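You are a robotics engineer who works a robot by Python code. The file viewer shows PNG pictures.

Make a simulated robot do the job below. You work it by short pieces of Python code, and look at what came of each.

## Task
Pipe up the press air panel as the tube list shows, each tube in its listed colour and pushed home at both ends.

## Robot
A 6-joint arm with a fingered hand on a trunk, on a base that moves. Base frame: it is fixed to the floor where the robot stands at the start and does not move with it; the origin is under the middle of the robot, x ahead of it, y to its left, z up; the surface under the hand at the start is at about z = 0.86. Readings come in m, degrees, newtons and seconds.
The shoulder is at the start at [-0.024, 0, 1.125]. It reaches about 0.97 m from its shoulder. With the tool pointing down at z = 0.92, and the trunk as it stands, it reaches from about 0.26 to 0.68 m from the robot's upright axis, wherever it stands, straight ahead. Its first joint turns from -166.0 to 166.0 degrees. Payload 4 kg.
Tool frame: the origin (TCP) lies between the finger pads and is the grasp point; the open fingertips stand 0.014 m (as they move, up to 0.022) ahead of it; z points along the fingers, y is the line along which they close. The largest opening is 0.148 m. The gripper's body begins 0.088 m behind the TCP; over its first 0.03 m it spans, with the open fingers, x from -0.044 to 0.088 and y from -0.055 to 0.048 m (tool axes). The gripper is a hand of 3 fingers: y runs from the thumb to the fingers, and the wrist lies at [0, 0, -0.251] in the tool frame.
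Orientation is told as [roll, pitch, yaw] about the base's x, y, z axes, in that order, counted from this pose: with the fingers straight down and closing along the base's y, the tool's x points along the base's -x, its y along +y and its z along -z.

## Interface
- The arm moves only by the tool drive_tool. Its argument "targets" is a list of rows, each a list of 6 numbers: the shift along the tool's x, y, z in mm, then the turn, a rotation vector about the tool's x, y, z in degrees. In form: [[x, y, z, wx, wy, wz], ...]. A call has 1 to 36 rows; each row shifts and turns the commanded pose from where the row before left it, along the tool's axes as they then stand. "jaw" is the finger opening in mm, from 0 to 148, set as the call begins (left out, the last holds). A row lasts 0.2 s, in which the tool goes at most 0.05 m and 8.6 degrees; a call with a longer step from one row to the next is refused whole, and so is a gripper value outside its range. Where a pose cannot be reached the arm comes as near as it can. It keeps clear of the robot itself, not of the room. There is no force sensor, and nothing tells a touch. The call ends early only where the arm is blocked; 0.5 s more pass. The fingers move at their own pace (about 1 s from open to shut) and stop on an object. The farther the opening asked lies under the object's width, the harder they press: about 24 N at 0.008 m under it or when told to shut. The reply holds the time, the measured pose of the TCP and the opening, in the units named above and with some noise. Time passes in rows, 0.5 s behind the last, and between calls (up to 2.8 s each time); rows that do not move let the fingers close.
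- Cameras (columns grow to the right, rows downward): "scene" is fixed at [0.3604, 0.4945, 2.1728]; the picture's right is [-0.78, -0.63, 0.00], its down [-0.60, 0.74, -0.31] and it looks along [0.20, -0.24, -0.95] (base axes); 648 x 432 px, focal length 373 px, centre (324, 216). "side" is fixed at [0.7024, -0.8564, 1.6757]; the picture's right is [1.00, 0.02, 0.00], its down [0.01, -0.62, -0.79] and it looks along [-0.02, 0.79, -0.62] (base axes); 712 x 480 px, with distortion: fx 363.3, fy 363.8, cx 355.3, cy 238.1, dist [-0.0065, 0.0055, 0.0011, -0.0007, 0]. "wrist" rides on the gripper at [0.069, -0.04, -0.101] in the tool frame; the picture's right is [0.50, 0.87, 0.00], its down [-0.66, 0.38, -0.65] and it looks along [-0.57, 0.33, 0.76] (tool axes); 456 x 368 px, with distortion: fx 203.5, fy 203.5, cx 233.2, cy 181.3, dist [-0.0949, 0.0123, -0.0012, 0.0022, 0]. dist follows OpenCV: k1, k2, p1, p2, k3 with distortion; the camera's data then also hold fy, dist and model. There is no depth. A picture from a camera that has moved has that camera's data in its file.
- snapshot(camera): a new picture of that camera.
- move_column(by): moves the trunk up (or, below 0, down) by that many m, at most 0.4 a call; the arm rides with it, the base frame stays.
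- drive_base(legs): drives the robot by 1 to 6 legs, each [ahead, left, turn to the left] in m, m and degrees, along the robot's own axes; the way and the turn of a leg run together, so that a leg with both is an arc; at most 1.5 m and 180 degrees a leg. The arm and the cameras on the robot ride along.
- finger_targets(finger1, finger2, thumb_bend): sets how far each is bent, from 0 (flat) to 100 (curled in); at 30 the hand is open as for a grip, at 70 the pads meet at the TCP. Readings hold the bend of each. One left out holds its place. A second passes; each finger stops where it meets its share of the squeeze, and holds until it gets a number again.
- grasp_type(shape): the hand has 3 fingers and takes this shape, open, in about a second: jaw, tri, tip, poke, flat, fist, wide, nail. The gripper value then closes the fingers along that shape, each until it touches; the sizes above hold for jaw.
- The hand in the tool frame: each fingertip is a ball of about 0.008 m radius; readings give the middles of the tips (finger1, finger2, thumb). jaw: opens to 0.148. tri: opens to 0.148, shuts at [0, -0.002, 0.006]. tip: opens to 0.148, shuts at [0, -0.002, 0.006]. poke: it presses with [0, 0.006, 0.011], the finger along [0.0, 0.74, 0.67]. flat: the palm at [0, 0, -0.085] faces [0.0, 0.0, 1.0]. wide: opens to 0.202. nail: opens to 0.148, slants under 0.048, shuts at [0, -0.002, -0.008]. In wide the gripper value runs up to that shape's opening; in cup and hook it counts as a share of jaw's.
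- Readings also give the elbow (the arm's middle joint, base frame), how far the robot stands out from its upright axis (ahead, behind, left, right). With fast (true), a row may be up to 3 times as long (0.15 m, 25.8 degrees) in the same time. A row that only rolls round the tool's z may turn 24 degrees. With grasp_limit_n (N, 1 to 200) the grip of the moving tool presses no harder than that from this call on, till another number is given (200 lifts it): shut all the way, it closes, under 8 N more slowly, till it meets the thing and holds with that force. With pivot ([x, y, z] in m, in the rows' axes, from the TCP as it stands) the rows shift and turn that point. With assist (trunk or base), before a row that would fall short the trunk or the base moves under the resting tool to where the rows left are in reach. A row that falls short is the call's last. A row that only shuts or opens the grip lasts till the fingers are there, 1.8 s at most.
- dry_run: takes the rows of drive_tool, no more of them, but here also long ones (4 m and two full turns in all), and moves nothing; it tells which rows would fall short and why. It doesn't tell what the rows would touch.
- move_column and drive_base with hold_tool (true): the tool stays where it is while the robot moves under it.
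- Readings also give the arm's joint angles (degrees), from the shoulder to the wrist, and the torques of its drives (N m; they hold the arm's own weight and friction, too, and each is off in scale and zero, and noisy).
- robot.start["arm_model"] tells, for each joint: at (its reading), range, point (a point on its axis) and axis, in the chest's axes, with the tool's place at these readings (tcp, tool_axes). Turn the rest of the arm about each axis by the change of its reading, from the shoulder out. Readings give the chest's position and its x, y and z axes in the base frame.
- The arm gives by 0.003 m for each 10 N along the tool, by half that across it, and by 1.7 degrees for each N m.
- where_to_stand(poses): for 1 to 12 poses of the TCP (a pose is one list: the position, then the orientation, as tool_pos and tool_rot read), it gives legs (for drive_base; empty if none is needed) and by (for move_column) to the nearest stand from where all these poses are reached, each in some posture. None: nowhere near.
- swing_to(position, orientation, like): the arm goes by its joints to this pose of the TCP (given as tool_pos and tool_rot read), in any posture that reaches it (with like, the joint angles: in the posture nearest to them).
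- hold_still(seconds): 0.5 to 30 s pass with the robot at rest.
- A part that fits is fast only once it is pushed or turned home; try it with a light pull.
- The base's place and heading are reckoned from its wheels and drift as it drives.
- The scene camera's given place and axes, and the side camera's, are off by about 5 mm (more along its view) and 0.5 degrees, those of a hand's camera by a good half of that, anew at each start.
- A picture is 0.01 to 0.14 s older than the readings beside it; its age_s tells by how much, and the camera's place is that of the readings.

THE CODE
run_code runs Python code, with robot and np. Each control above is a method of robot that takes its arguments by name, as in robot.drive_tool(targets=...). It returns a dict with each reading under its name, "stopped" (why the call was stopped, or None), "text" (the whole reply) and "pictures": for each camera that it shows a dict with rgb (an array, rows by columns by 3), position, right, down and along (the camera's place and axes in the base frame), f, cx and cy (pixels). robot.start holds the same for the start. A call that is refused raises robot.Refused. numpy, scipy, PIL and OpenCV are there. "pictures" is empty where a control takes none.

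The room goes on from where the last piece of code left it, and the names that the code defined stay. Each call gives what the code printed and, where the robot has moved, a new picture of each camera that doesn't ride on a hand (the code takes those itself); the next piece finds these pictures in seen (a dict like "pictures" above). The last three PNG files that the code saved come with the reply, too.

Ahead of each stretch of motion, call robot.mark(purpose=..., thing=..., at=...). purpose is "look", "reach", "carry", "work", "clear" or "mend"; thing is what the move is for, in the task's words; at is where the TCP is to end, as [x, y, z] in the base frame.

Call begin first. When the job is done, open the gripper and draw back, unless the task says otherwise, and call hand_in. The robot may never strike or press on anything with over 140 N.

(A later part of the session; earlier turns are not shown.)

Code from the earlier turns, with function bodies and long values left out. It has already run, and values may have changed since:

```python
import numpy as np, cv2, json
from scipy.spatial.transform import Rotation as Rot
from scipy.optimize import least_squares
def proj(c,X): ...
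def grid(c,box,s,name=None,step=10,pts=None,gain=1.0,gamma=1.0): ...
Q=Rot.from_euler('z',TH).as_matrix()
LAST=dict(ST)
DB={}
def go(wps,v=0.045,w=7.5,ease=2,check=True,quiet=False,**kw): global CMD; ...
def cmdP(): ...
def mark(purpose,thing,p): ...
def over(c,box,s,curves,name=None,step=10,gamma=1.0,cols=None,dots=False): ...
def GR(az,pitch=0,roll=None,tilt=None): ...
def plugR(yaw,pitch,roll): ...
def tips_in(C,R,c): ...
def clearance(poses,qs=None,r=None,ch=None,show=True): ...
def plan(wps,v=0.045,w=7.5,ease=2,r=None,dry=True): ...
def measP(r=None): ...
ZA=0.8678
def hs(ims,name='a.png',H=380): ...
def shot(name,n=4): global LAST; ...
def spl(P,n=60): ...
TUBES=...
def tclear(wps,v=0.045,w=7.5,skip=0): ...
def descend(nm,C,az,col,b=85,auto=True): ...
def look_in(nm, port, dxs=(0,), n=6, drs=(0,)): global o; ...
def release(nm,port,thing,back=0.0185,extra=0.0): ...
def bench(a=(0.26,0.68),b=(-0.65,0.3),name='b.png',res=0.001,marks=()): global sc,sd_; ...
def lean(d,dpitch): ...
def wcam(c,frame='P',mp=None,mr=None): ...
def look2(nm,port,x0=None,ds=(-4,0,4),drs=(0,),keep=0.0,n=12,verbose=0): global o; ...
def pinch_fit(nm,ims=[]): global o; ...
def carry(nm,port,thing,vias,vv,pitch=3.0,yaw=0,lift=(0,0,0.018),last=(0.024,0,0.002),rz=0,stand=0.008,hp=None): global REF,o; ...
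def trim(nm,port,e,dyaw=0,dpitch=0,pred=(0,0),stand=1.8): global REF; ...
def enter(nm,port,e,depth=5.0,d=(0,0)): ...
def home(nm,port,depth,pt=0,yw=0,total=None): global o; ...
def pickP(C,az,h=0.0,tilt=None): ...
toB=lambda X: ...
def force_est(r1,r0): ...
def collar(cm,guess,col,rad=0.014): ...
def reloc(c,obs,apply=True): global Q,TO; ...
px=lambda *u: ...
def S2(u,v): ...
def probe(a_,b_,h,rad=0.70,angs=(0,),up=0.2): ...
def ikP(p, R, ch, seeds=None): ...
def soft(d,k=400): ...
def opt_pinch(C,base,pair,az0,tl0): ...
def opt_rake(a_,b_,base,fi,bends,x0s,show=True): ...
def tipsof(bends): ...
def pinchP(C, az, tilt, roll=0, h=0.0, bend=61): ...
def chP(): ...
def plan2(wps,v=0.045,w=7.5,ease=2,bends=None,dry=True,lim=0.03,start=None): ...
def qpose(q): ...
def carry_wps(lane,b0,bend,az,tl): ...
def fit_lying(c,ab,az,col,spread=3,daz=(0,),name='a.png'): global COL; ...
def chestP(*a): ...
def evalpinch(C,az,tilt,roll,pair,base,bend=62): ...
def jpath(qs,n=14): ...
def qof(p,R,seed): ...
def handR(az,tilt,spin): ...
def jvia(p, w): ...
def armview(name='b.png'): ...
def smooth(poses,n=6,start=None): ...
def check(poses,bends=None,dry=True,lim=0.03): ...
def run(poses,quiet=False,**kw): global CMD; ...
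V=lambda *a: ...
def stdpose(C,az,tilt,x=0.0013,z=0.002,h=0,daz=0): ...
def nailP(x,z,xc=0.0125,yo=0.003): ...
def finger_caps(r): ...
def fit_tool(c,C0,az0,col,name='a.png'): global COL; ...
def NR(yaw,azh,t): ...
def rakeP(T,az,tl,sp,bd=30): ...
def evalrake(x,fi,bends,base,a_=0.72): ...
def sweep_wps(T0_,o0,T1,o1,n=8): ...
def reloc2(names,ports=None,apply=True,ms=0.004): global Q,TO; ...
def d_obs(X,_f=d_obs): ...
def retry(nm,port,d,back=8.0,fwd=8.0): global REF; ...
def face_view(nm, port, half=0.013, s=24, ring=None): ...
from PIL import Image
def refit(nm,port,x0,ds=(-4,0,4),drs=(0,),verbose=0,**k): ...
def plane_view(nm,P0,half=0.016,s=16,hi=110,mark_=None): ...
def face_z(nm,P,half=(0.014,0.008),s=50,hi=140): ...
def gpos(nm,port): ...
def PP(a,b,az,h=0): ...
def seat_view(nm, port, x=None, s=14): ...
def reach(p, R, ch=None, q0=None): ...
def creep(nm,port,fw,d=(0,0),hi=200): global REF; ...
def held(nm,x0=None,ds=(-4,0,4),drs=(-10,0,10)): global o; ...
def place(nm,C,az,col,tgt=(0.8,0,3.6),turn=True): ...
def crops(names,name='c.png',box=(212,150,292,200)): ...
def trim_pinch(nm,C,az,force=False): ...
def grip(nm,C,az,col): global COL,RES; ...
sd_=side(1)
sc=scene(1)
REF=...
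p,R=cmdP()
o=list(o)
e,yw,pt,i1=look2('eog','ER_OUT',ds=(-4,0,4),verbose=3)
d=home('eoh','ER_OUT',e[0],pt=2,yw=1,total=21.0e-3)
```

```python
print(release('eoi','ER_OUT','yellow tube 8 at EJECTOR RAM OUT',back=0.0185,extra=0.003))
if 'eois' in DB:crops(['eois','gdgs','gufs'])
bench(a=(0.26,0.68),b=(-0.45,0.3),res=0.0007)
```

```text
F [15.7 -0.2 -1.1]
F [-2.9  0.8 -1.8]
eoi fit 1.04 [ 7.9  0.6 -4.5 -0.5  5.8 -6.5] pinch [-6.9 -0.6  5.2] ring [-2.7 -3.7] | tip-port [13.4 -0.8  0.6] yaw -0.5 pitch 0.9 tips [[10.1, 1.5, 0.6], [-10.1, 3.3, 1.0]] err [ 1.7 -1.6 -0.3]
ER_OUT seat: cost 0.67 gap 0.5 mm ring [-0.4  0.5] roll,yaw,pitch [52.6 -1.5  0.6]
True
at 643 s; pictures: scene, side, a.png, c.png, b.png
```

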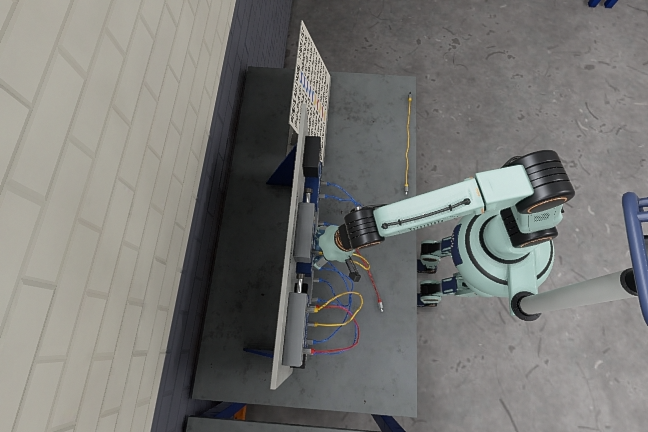

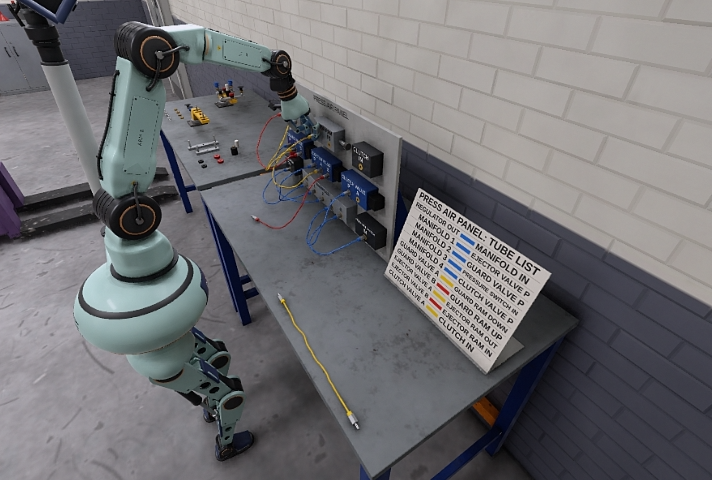

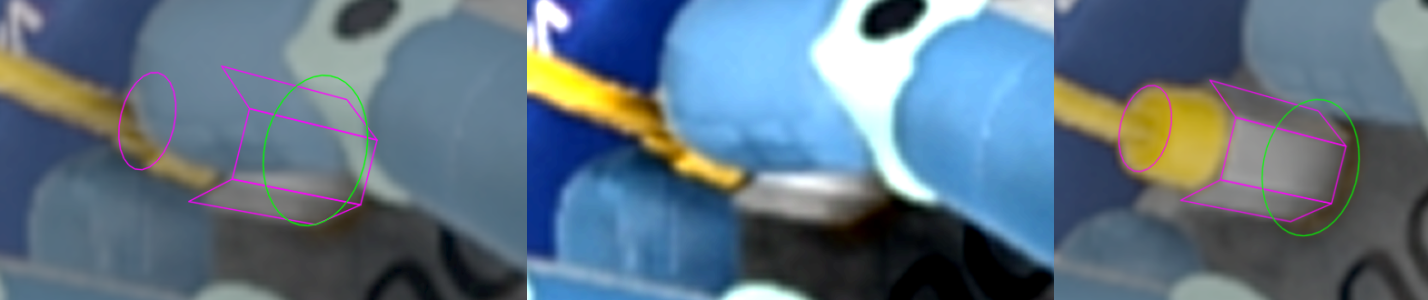

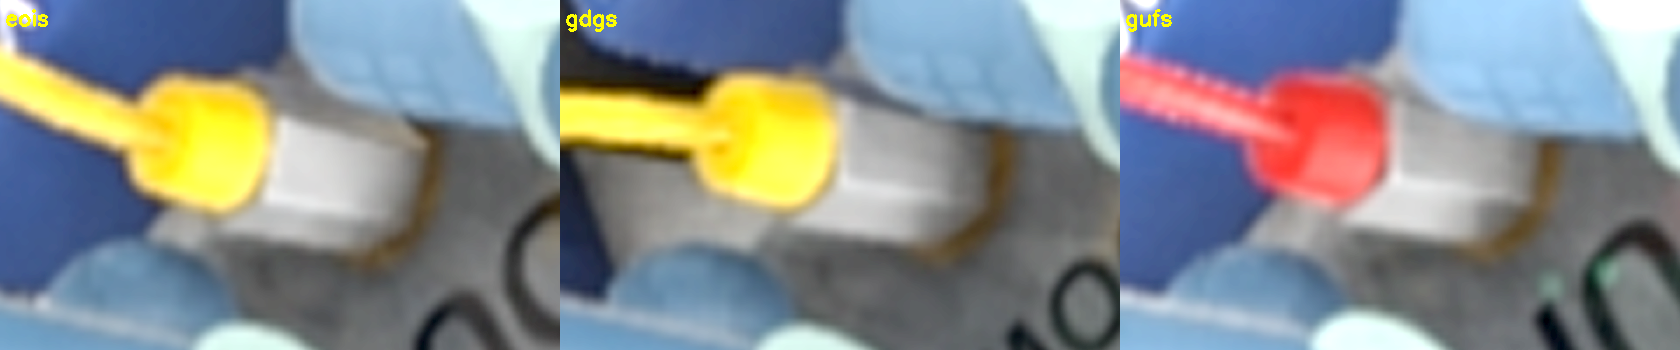

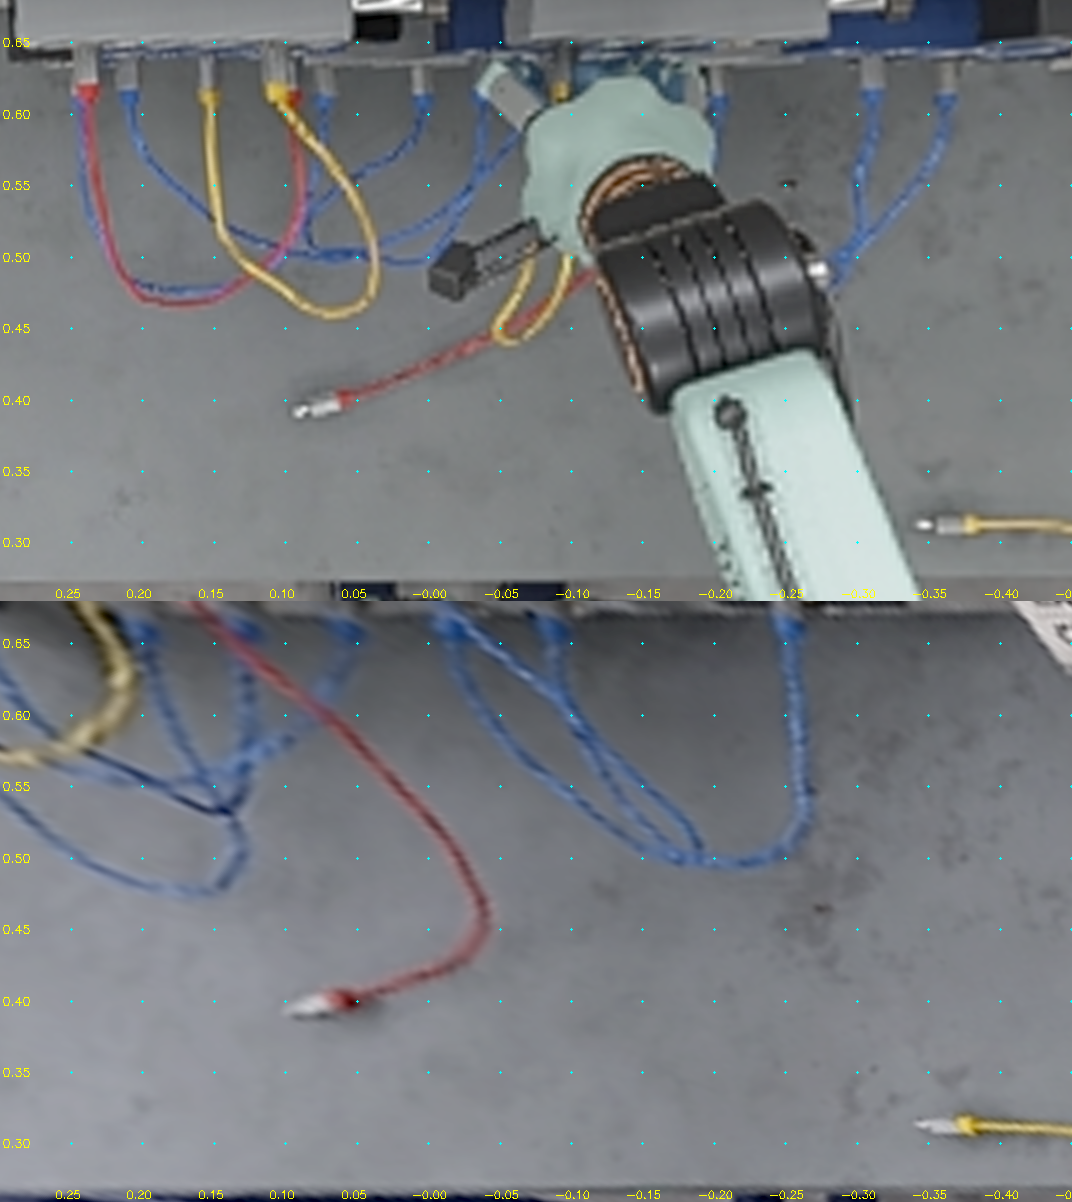

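```python
cw=wcam(DB['eois'])
Image.fromarray(np.hstack([grid(sd_,(250,90,350,230),5,None,0),cv2.resize(DB['eois']['rgb'],None,fx=2,fy=2,interpolation=cv2.INTER_CUBIC)[:700],grid(sc,(320,230,420,370),5,None,0)])).save('b.png')
def fit_tube(P0,cams,col,n=40):
    # move the inner control points so that the curve lies on pixels of the colour in all views
    from scipy.ndimage import distance_transform_edt,map_coordinates
    Ds=[]
    for cm in cams:
        I=cm['rgb'].astype(float);r,g,b=I[...,0],I[...,1],I[...,2]
        m={'yellow':((r+g)/2-b>38)&(g>0.62*r),'red':(r-(g+b)/2>40)&(g<0.6*r),'blue':(b-r>45)&(b>110)}[col];Ds.append(distance_transform_edt(~m))
    P0=np.array(P0,float)
    def curve(x):
        P=P0.copy();P[1:-1]+=x.reshape(-1,3)*1e-3;return spl(P,n)
    def res(x):
        X=curve(x);out=[]
        for cm,D in zip(cams,Ds):
            uv=proj(cm,X);sc_=np.linalg.norm(X-cm['position'],axis=1)/cm['f']*1e3
            out.append(map_coordinates(D,[np.clip(uv[:,1],0,D.shape[0]-1),np.clip(uv[:,0],0,D.shape[1]-1)],order=1)*sc_/3)
        L=np.linalg.norm(np.diff(X,axis=0),axis=1).sum()
        return np.concatenate(out+[x/25,[(L-0.385)*1e3/3],np.diff(X,2,axis=0).ravel()*1e3/2.5])
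    s=least_squares(res,np.zeros((len(P0)-2)*3),loss='soft_l1',diff_step=None,x_scale=5);P=P0.copy();P[1:-1]+=s.x.reshape(-1,3)*1e-3
    print(np.round(P,3).tolist(),round(s.cost,1));return spl(P)
TUBES['y8']=fit_tube([[0.603,-0.051,1.062],[0.555,-0.048,1.04],[0.505,-0.035,1.01],[0.46,-0.02,1.02],[0.45,-0.01,1.07],[0.49,-0.015,1.12],[0.55,-0.022,1.16],[0.603,-0.026,1.182]],[cw,sd_,sc],'yellow')
Image.fromarray(np.hstack([over(sd_,(250,90,350,230),5,[proj(sd_,TUBES['y8'])],None,0),over(cw,(0,0,456,350),2,[proj(cw,TUBES['y8'])],None,0)])).save('a.png')
```

```text
[[0.603, -0.051, 1.062], [0.566, -0.056, 1.052], [0.474, -0.04, 1.04], [0.474, -0.036, 1.042], [0.469, -0.009, 1.073], [0.473, -0.003, 1.106], [0.557, -0.026, 1.166], [0.603, -0.026, 1.182]] 253.9
at 643 s; pictures: b.png, a.png
```

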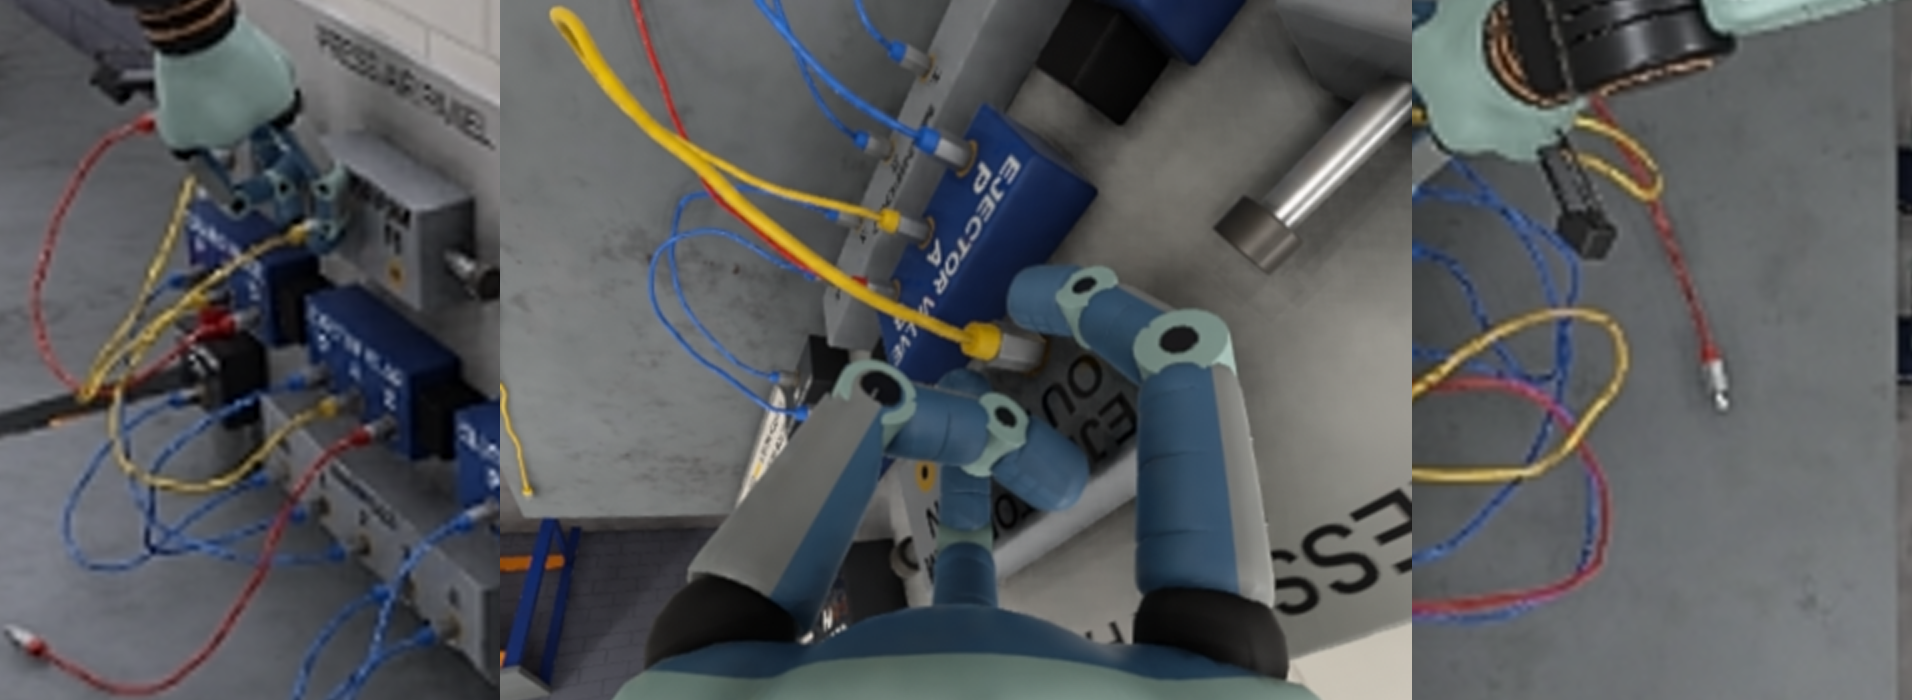

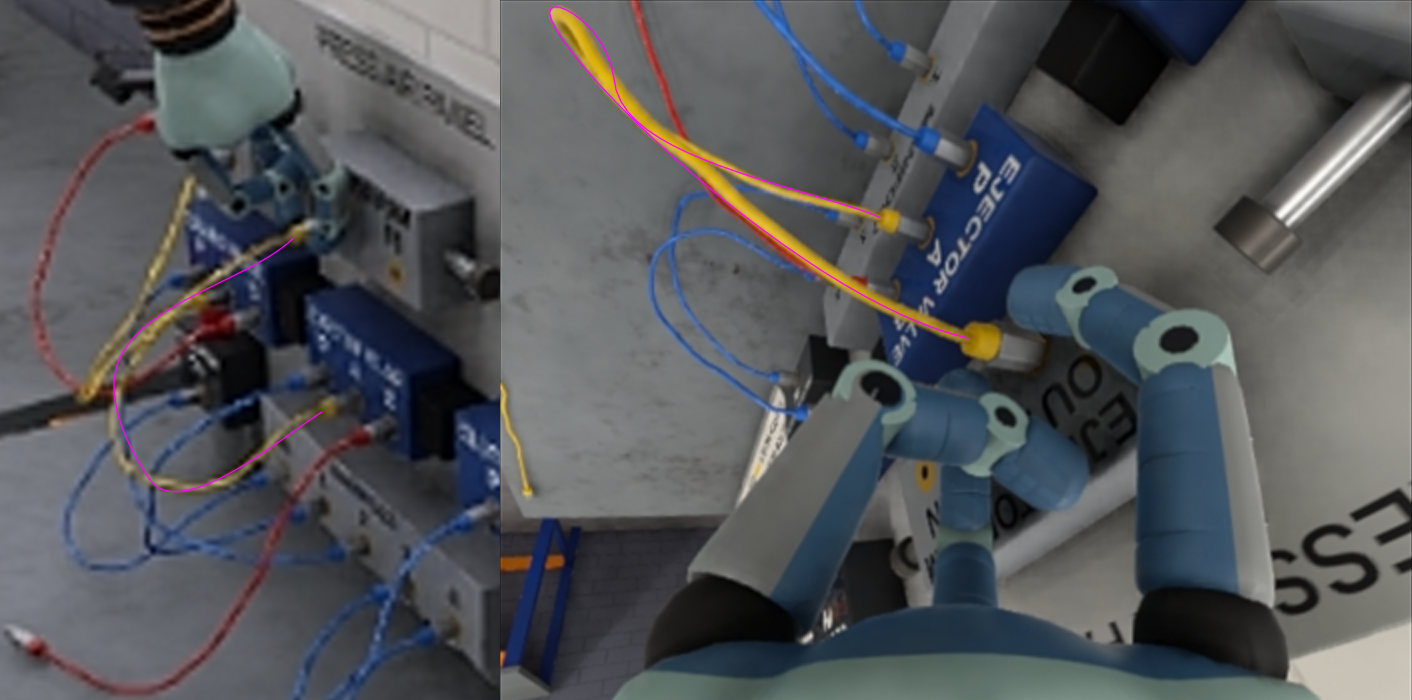

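```python
TUBES['y8']=spl([[0.603,-0.051,1.062],[0.555,-0.055,1.048],[0.50,-0.046,1.033],[0.465,-0.03,1.04],[0.458,-0.012,1.07],[0.49,-0.008,1.11],[0.553,-0.02,1.16],[0.603,-0.026,1.182]])
COL='red'
vias=[(V(0.47,-0.02,1.225),GR(20)),(V(0.375,0.02,1.11),GR(62)),(V(0.372,0.048,0.965),GR(95))]
Cg=V(0.399,0.063,ZA);p,R=cmdP();ph,Rh=pickP(Cg,103,0.02)
wps=[(p+[-0.016,0,0.024],R)]+vias+[(ph+[-0.004,0,0.02],Rh),(ph,Rh)];v=[0.018,0.04,0.045,0.045,0.04,0.022]
tclear(wps,v,skip=2);print(plan(wps,v));clearance([(toB(pickP(Cg,103)[0]),Q@Rh)])
```

```text
tubes {'y8': (-3, 18, 'hand'), 't2': (22, 18, 'hand'), 'r9': (22, 18, 'finger')} of 19
n 19 maxerr 0.0 qmin [ -18.   -9.    0.   90.   -8.   29. -140.] qmax [-15.  34.   0. 135.  55.  53.  20.] dq [ 1.  7.  0.  8.  6.  4. 14.]
clear mm: {'finger-top': (13, 0), 'finger-table': (23, 18)}
True
clear mm: {'finger-table': (3, 0)}
at 643 s; pictures: scene, side
```

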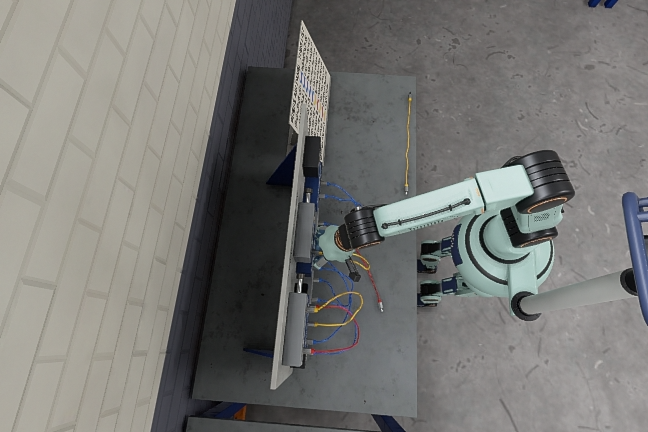

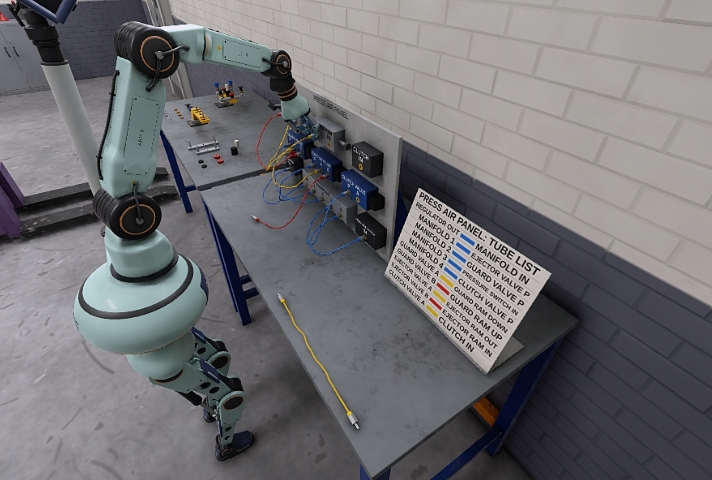

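```python
mark('reach','red tube 9, other plug',pickP(Cg,103)[0]);go(wps,v)
c=shot('r9f',6);x,im=fit_lying(c,Cg[:2],103,'red',spread=2,daz=(-4,4));LIE=x;C=V(x[0]/1e3,x[1]/1e3,ZA);az=x[3]
print(tips_in(C,plugR(az,0,0),c));hs([im,c['rgb']],H=400)
```

```text
t 647.5 stop None P [0.4023 0.0487 0.8916] err [ 0.3 -1.7 -0. ] q [-15.1, 34.3, 0.0, 123.2, 55.5, 29.2, -140.5]
[401.1  61.9 867.8 106.6   1.5   7.3] 0.47
[401.   61.9 867.8 106.3   1.7   7.4] 0.48
[401.1  62.  867.7 106.5   1.5   7.3] 0.48
[[  1.6  24.2  24.3]
 [ -0.9 -18.4  23.5]
 [ -3.9   3.1  69.9]]
at 648 s; pictures: scene, side, a.png
```

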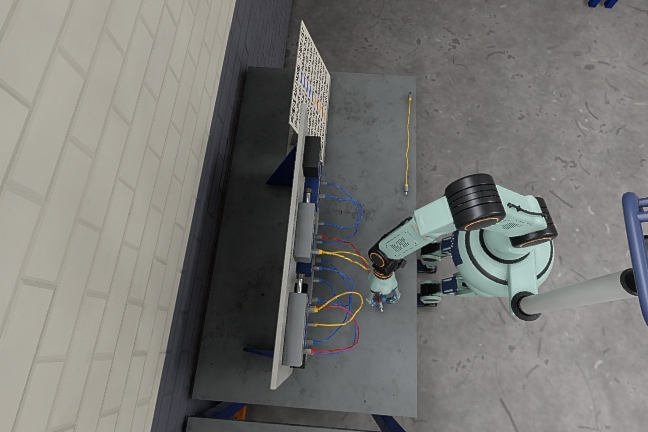

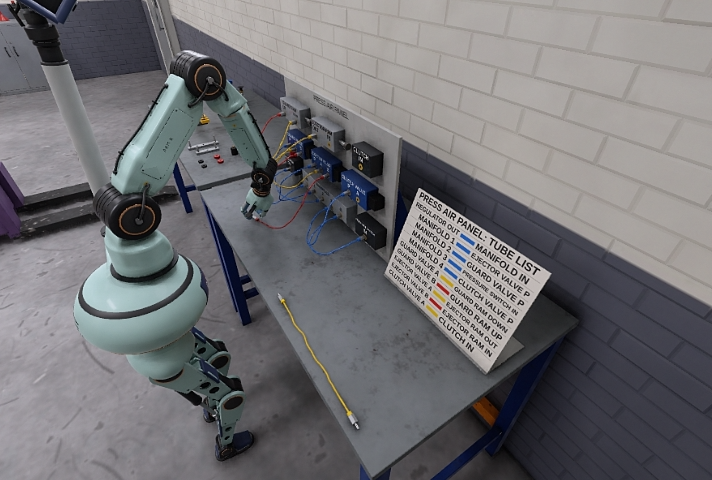

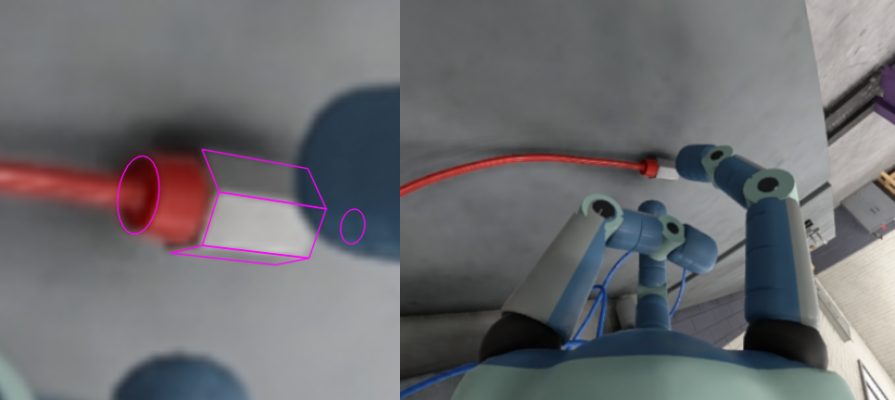

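```python
TG=V(0.9,0,3.3)
def trim_pinch(nm,C,az,force=False):
    pm,Rm=measP();pt,Rt=pickP(C,az);p,R=cmdP()
    tp=tips_in(C,plugR(az,0,0),{'r':LAST})[:2].mean(0);ang=np.degrees(Rot.from_matrix(Rt@R.T).magnitude())
    Rt=R if ang<3 else Rt;g=p+R@np.mean(LAST['fingertips'][:2],0);d=plugR(az,0,0)@(TG-tp)*1e-3*[.75,.75,.65]
    print('trim mm',np.round(d*1e3,1),'deg %.1f'%ang)
    if not(abs(tp[0]-TG[0])<1.1 and abs(tp[1])<1.5 and 2.6<tp[2]<4.0) or ang>4 or force:
        go([(g+d+Rt@R.T@(p-g),Rt)],v=0.006,w=5,ease=1,quiet=True);return True
def grip(nm,C,az,col):
    global COL,RES
    COL=col;C,az,ims=descend(nm,C,az,col);RES=C,az
    tp=tips_in(C,plugR(az,0,0),{'r':LAST})[:2].mean(0)
    if not(abs(tp[0]-TG[0])<1.25 and abs(tp[1])<1.8 and 2.5<tp[2]<4.1):print('not placed',tp);hs(ims,H=300);return False
    return pinch_fit(nm,ims)
print(grip('r9g',C,az-1,'red'))
```

```text
r9g lie [400.5  62.  867.8 105.9  -0.8  10.8] cost 0.55 tips [[3.0, 20.3, 3.7], [2.6, -22.4, 2.9]] err [-0.7  0.3 -0.7]
trim mm [-0.4 -1.6  0. ] deg 0.3
r9g2 lie [400.7  61.9 867.8 104.4  -0.1   6.7] cost 0.52 tips [[0.2, 21.6, 3.7], [1.0, -21.1, 2.9]] err [-0.8 -0.6 -0.7]
pinch [[11.3, 2.0, 0.0], [-10.2, 2.2, -0.5]] [71.0, 71.0, 100.0] dz 0.1
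  0.476 [ 6.   0.3 -3.9 -2.1  4.3 13.1]
  0.506 [ 6.   0.4 -3.9 -1.4  4.4 17.6]
  0.515 [  6.1   0.3  -3.9  -1.7   4.3 -42.4]
pinch at [-6.  -0.   5.1] [ 6.   0.3 -3.9 -2.1  4.3 13.1]
True
at 650 s; pictures: scene, side, a.png
```

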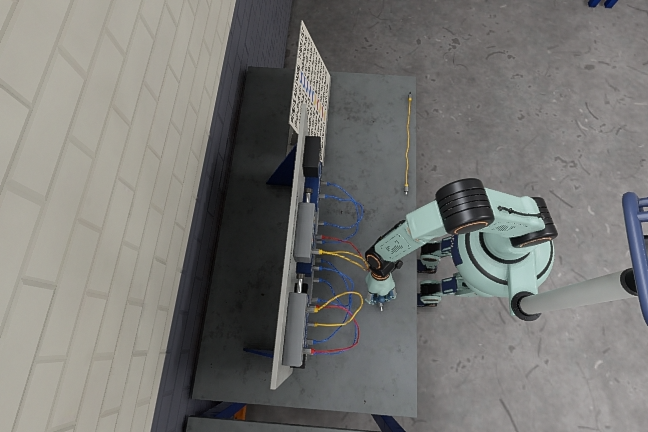

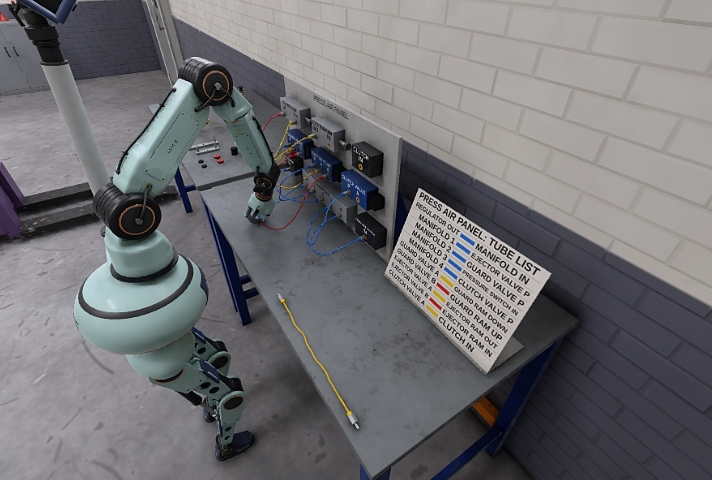

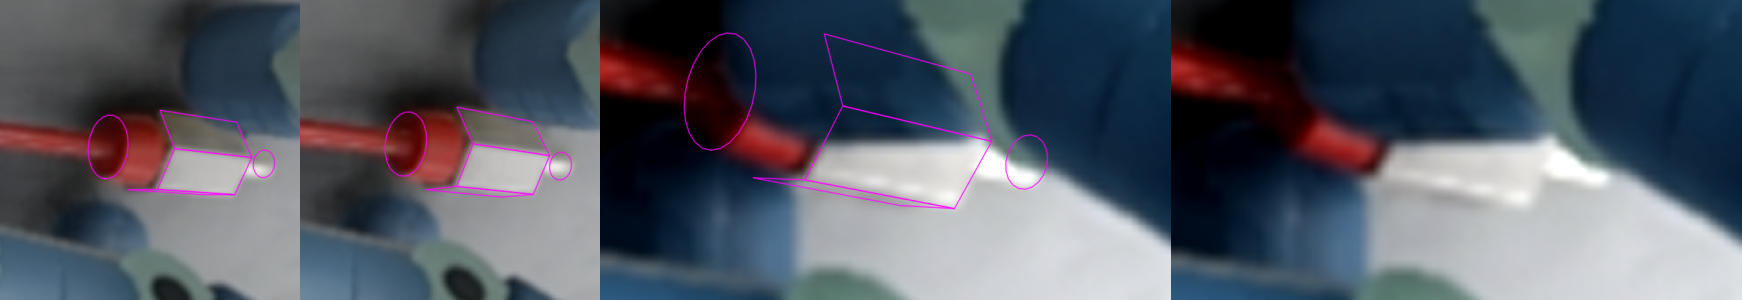

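```python
TUBES.pop('r9')
res=carry('eia','ER_IN','red tube 9 to EJECTOR RAM IN',[(V(0.372,-0.02,0.95),GR(88)),(V(0.388,-0.112,1.07),GR(55)),(V(0.485,-0.124,1.175),GR(18))],[0.033,0.045,0.042],pitch=9,stand=0.012,lift=(-0.005,-0.004,0.018),last=(0.026,0,0),rz=3)
```

```text
tubes {'t2': (18, 0, 'hand'), 'y8': (-7, 0, 'hand')} of 20
n 20 maxerr 0.0 qmin [ -15.   -6.    0.   96.   -3.   29. -143.] qmax [  7.  37.   0. 139.  58.  50.   7.] dq [ 3.  5.  0.  8.  8.  5. 15.]
clear mm: {'finger-table': (7, 0), 'finger-top': (29, 19)}
t 654.6 stop None P [ 0.58   -0.1146  1.1845] err [-0.5 -0.  -0.8] q [-5.9, 11.3, 0.0, 96.4, -2.5, 49.5, 6.5]
  0.515 [ 7.9 -0.4 -4.6 -6.2  6.9  8. ]
  0.531 [ 7.8 -0.4 -4.5 -5.6  7.9  6.8]
  0.534 [ 7.9 -0.4 -4.6 -5.4  8.1  7. ]
  0.556 [ 7.7 -0.3 -4.5 -5.9  7.4  7.8]
eia 0.52 [ 7.9 -0.4 -4.6 -5.7  7.6  7.3] sp 1.1 pinch [-7.1 -0.3  5.9] ring [-0.4 -0.4] 86/46 | tip-ring [-8.8 -3.1 -2.5] u -4.0 v 0.4 yaw -5.7 pitch 1.1 | tips [[10.2, 2.2, 1.1], [-10.2, 2.2, -0.5]] err [-0.6 -0.6 -1.1]
eia M4 [1.4 0. ] vis 1.03 cost 0.12 con 20 dist 0.374
eia PS [ 0.1 -3.4] vis 0.78 cost 0.09 con 22 dist 0.452
eia CL_IN [-1.5 -1.5] vis 1.03 cost 0.80 con 92 dist 0.298
at 655 s; pictures: scene, side, a.png
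```

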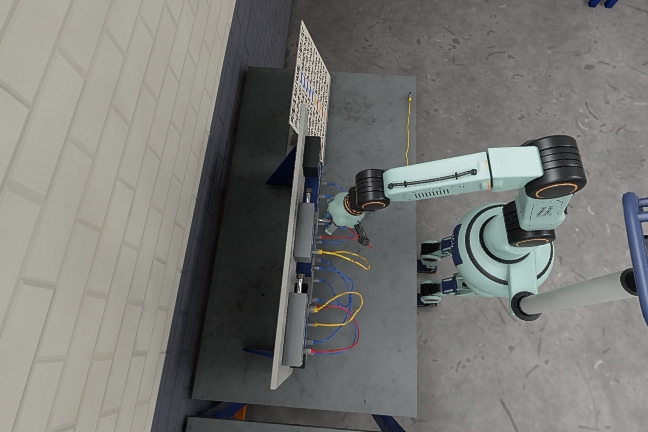

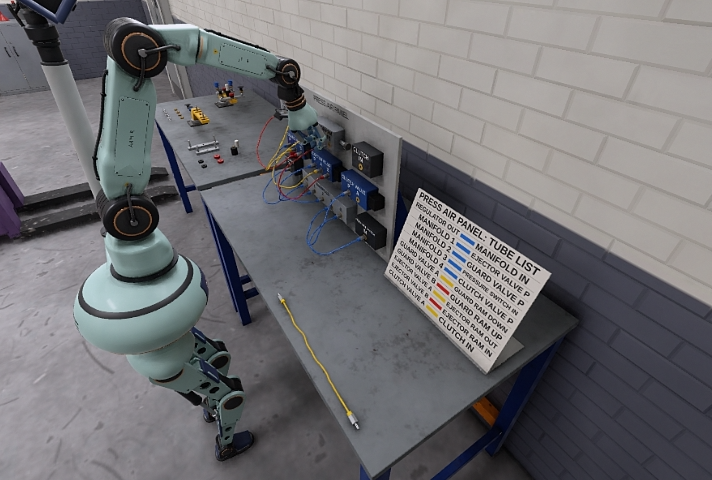

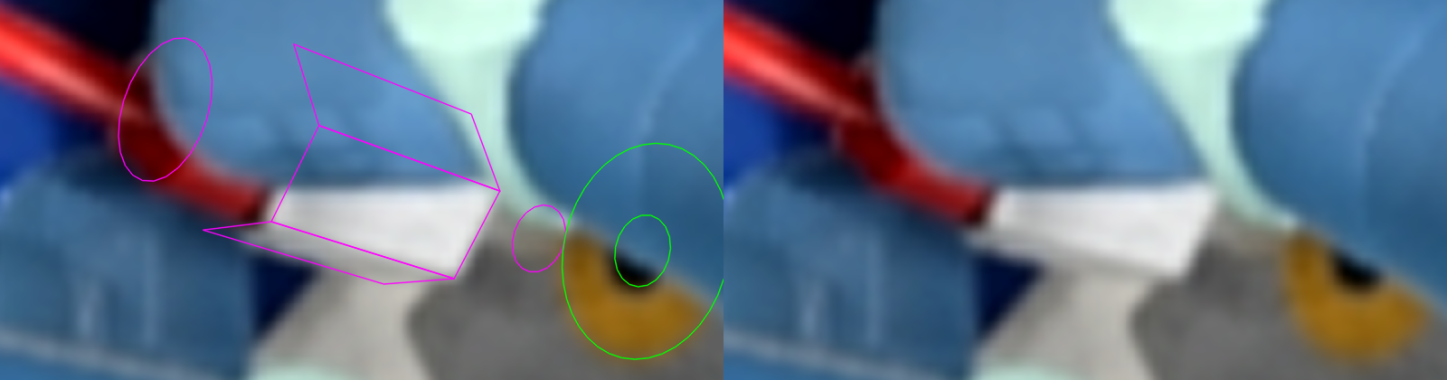

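```python
mark('work','red tube 9 into EJECTOR RAM IN',cmdP()[0]+[0.025,0,0])
e,yw,pt,i1=trim('eib','ER_IN',res[0],4.5,0,pred=(0.0,0.0),stand=2.4)
Pr=gpos('eib','ER_IN');J,I=face_z('eib',Pr,hi=150);hs([i1,J],H=300)
```

```text
eib 0.55 [ 8.1 -0.5 -4.6 -4.7  8.4  8.3] sp 0.6 pinch [-7.2 -0.2  6. ] ring [-0.4 -0.7] 91/38 | tip-ring [-3.9  0.7  0.1] u 0.5 v -0.5 yaw -0.7 pitch 1.7 | tips [[10.2, 2.2, 1.1], [-10.2, 2.2, -0.5]] err [-2.9  0.2 -1. ]
  G-ring [-45.3   1.    4.8] u 4.1 v 2.7 TCP [ 584.51 -115.01 1186.16]
at 656 s; pictures: scene, side, a.png
```

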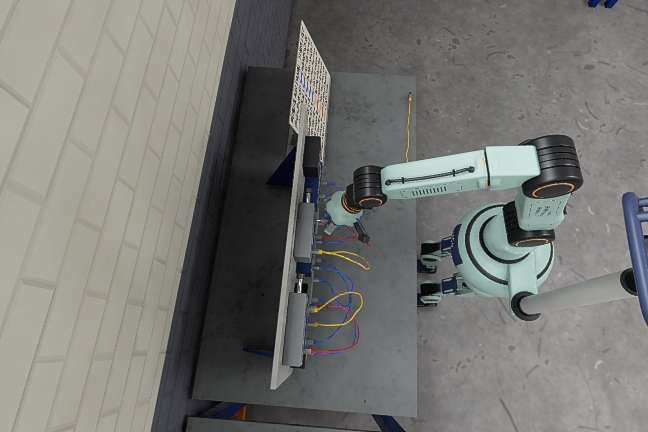

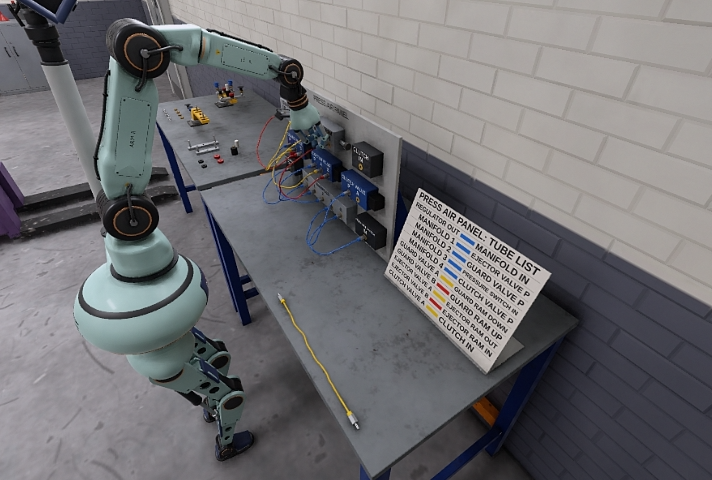

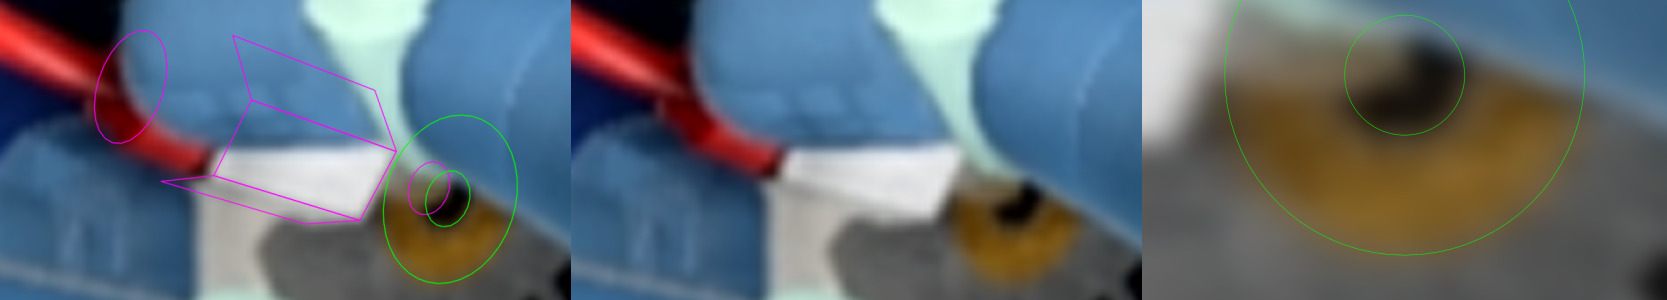

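```python
e=creep('eic','ER_IN',1.7,(-1.0,-0.6),hi=150)
```

```text
F [-0.1 -0.2  0.8]
eic 0.49 [ 7.9 -0.4 -4.5 -4.3  8.6  7.5] sp 0.3 pinch [-7.1 -0.1  6. ] ring [-0.7 -0.4] 105/32 | tip-ring [-1.2  0.3 -1.3] u -0.7 v -1.1 yaw -0.2 pitch 2.1 | tips [[10.2, 2.2, 1.1], [-10.2, 2.2, -0.5]] err [-1.8  0.1 -1.8]
  G-ring [-42.5   0.3   3.2] u 2.5 v 2.1 TCP [ 587.25 -116.07 1184.81]
at 656 s; pictures: scene, side, a.png
```

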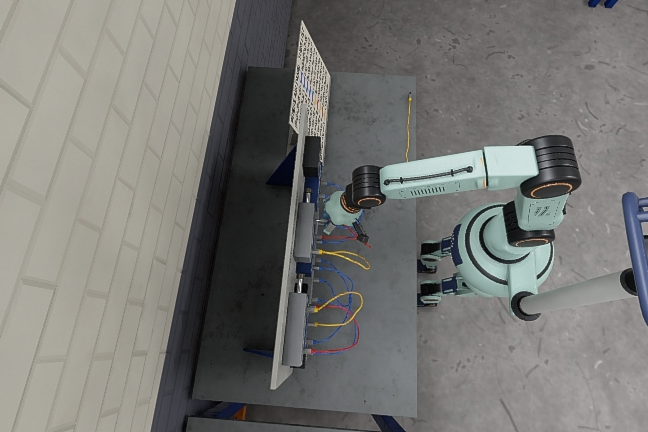

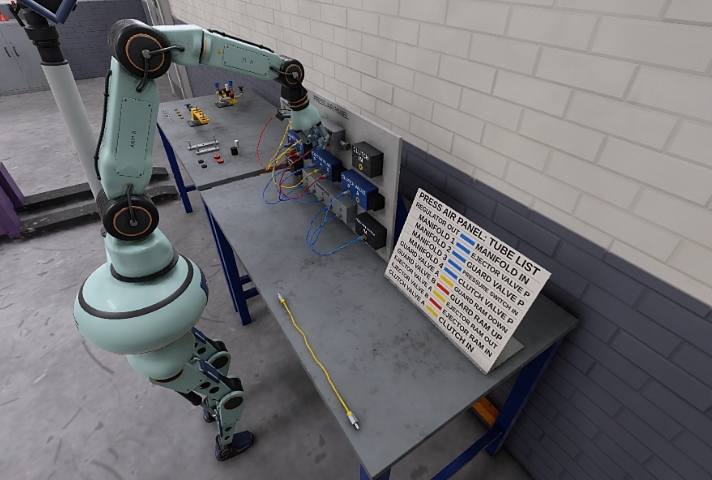

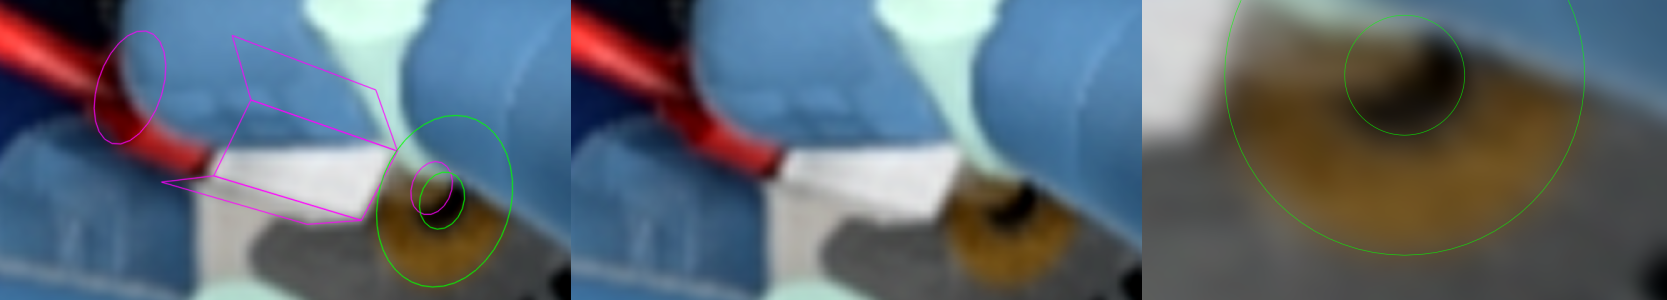

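```python
e=creep('eid','ER_IN',0.5,(-0.7,0.7),hi=150)
```

```text
F [-0.7 -0.1  0.9]
eid 0.53 [ 7.6 -0.4 -4.3 -3.3  8.7  7.5] sp 0.4 pinch [-6.9  0.   5.8] ring [-2. -0.] 110/31 | tip-ring [-1.7  0.4  0. ] u 0.3 v -0.3 yaw 0.7 pitch 2.3 | tips [[10.2, 2.2, 1.1], [-10.2, 2.2, -0.5]] err [-2.6 -0.8 -1.1]
  G-ring [-42.8  -0.1   4.2] u 2.9 v 3.1 TCP [ 586.98 -117.71 1186.22]
at 657 s; pictures: scene, side, a.png
```

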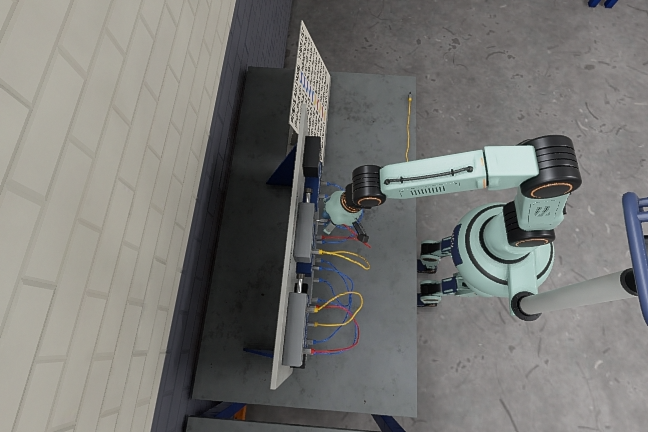

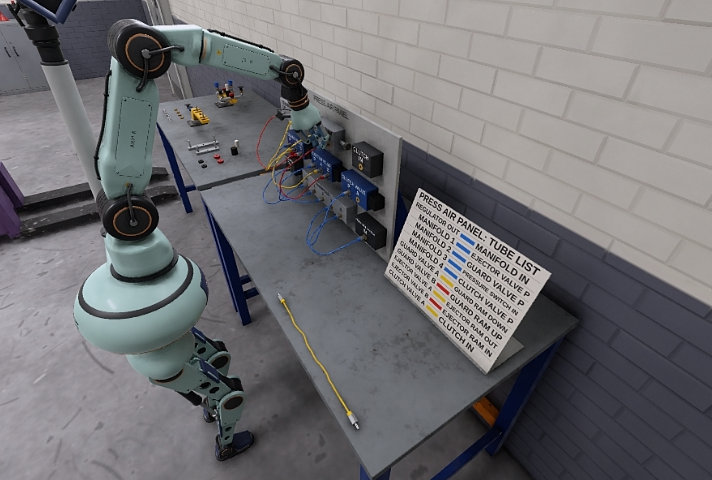

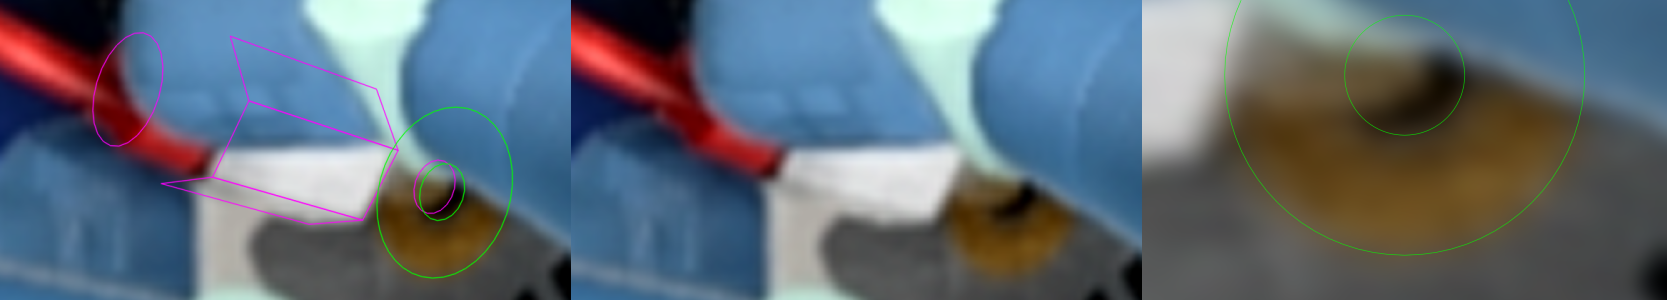

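```python
e,yw,pt,i1=enter('eie','ER_IN',e,depth=3.6,d=(-0.3,0));hs([i1],H=330);F=force_est(LAST,REF);gpos('eie','ER_IN')
if e[0]>2.6 and F[0]<5.5:
    d=home('eif','ER_IN',e[0],pt=2,total=(26.8-e[0])*1e-3);print(d)
```

```text
F [ 2.4 -0.1  1.2]
eie 0.49 [ 7.1 -0.2 -4.4 -4.4  6.6  7.7] sp 0.8 pinch [-6.6  0.1  5.1] ring [-0.3 -0.1] 80/26 | tip-ring [ 4.2 -1.2 -0.5] u -1.2 v 0.5 yaw 0.0 pitch 0.2 | tips [[10.2, 2.2, 1.1], [-9.5, 1.7, 0.2]] err [-2.4 -0.2 -0.4]
  G-ring [-36.4  -1.1   4.5] u 2.4 v 4.0 TCP [ 593.52 -117.43 1186.87]
F [17.6 -1.3  3.9] lean 1.5
eif fit 0.57 [-3.8  0.9 -5.8 -4.9  2.1  5.7] pinch [-5.8 -1.3  5.3] ring [0. 0.] | tip-port [ 9.3 -1.   0.2] yaw -0.4 pitch -3.2 tips [[10.7, -6.0, -2.7], [-10.4, -8.5, -3.2]] err [-8.8  0.3  1.7]
9.28498343382389
at 659 s; pictures: scene, side, a.png
```

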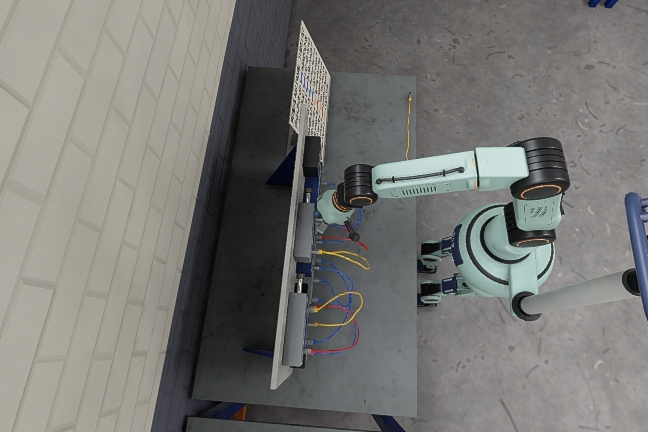

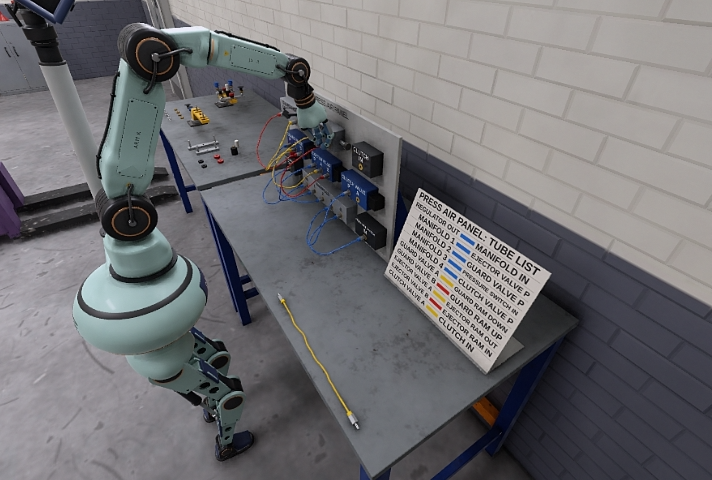

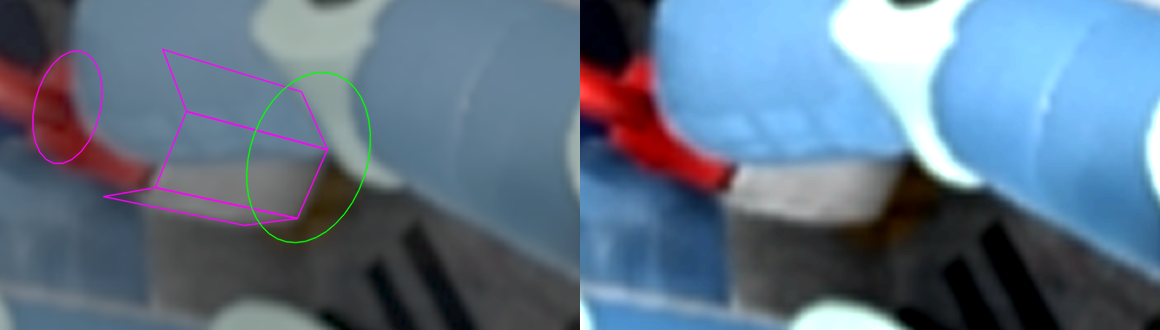

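```python
p,R=cmdP();go([(p+V(0,0,-2.6)*1e-3,R)],v=0.001,ease=1,quiet=True);print('F',np.round(force_est(LAST,REF),1))
o=list(o);o[1]=o[1]+[1,0,0,0,2.5,0]
e,yw,pt,i1=look_in('eig','ER_IN',(-1,1,3),n=8);hs([i1],H=330)
```

```text
F [10.8 -2.  -0.4]
eig fit 0.75 [-2.5  1.1 -5.3 -4.7  3.8  4.7] pinch [-4.9 -1.1  5.2] ring [-1.2 -0.1] | tip-port [13.  -1.2 -0.3] yaw -0.3 pitch -1.2 tips [[11.5, -5.1, -1.8], [-10.6, -5.4, -2.9]] err [-6.4 -0.3  2.1]
at 660 s; pictures: scene, side, a.png
```

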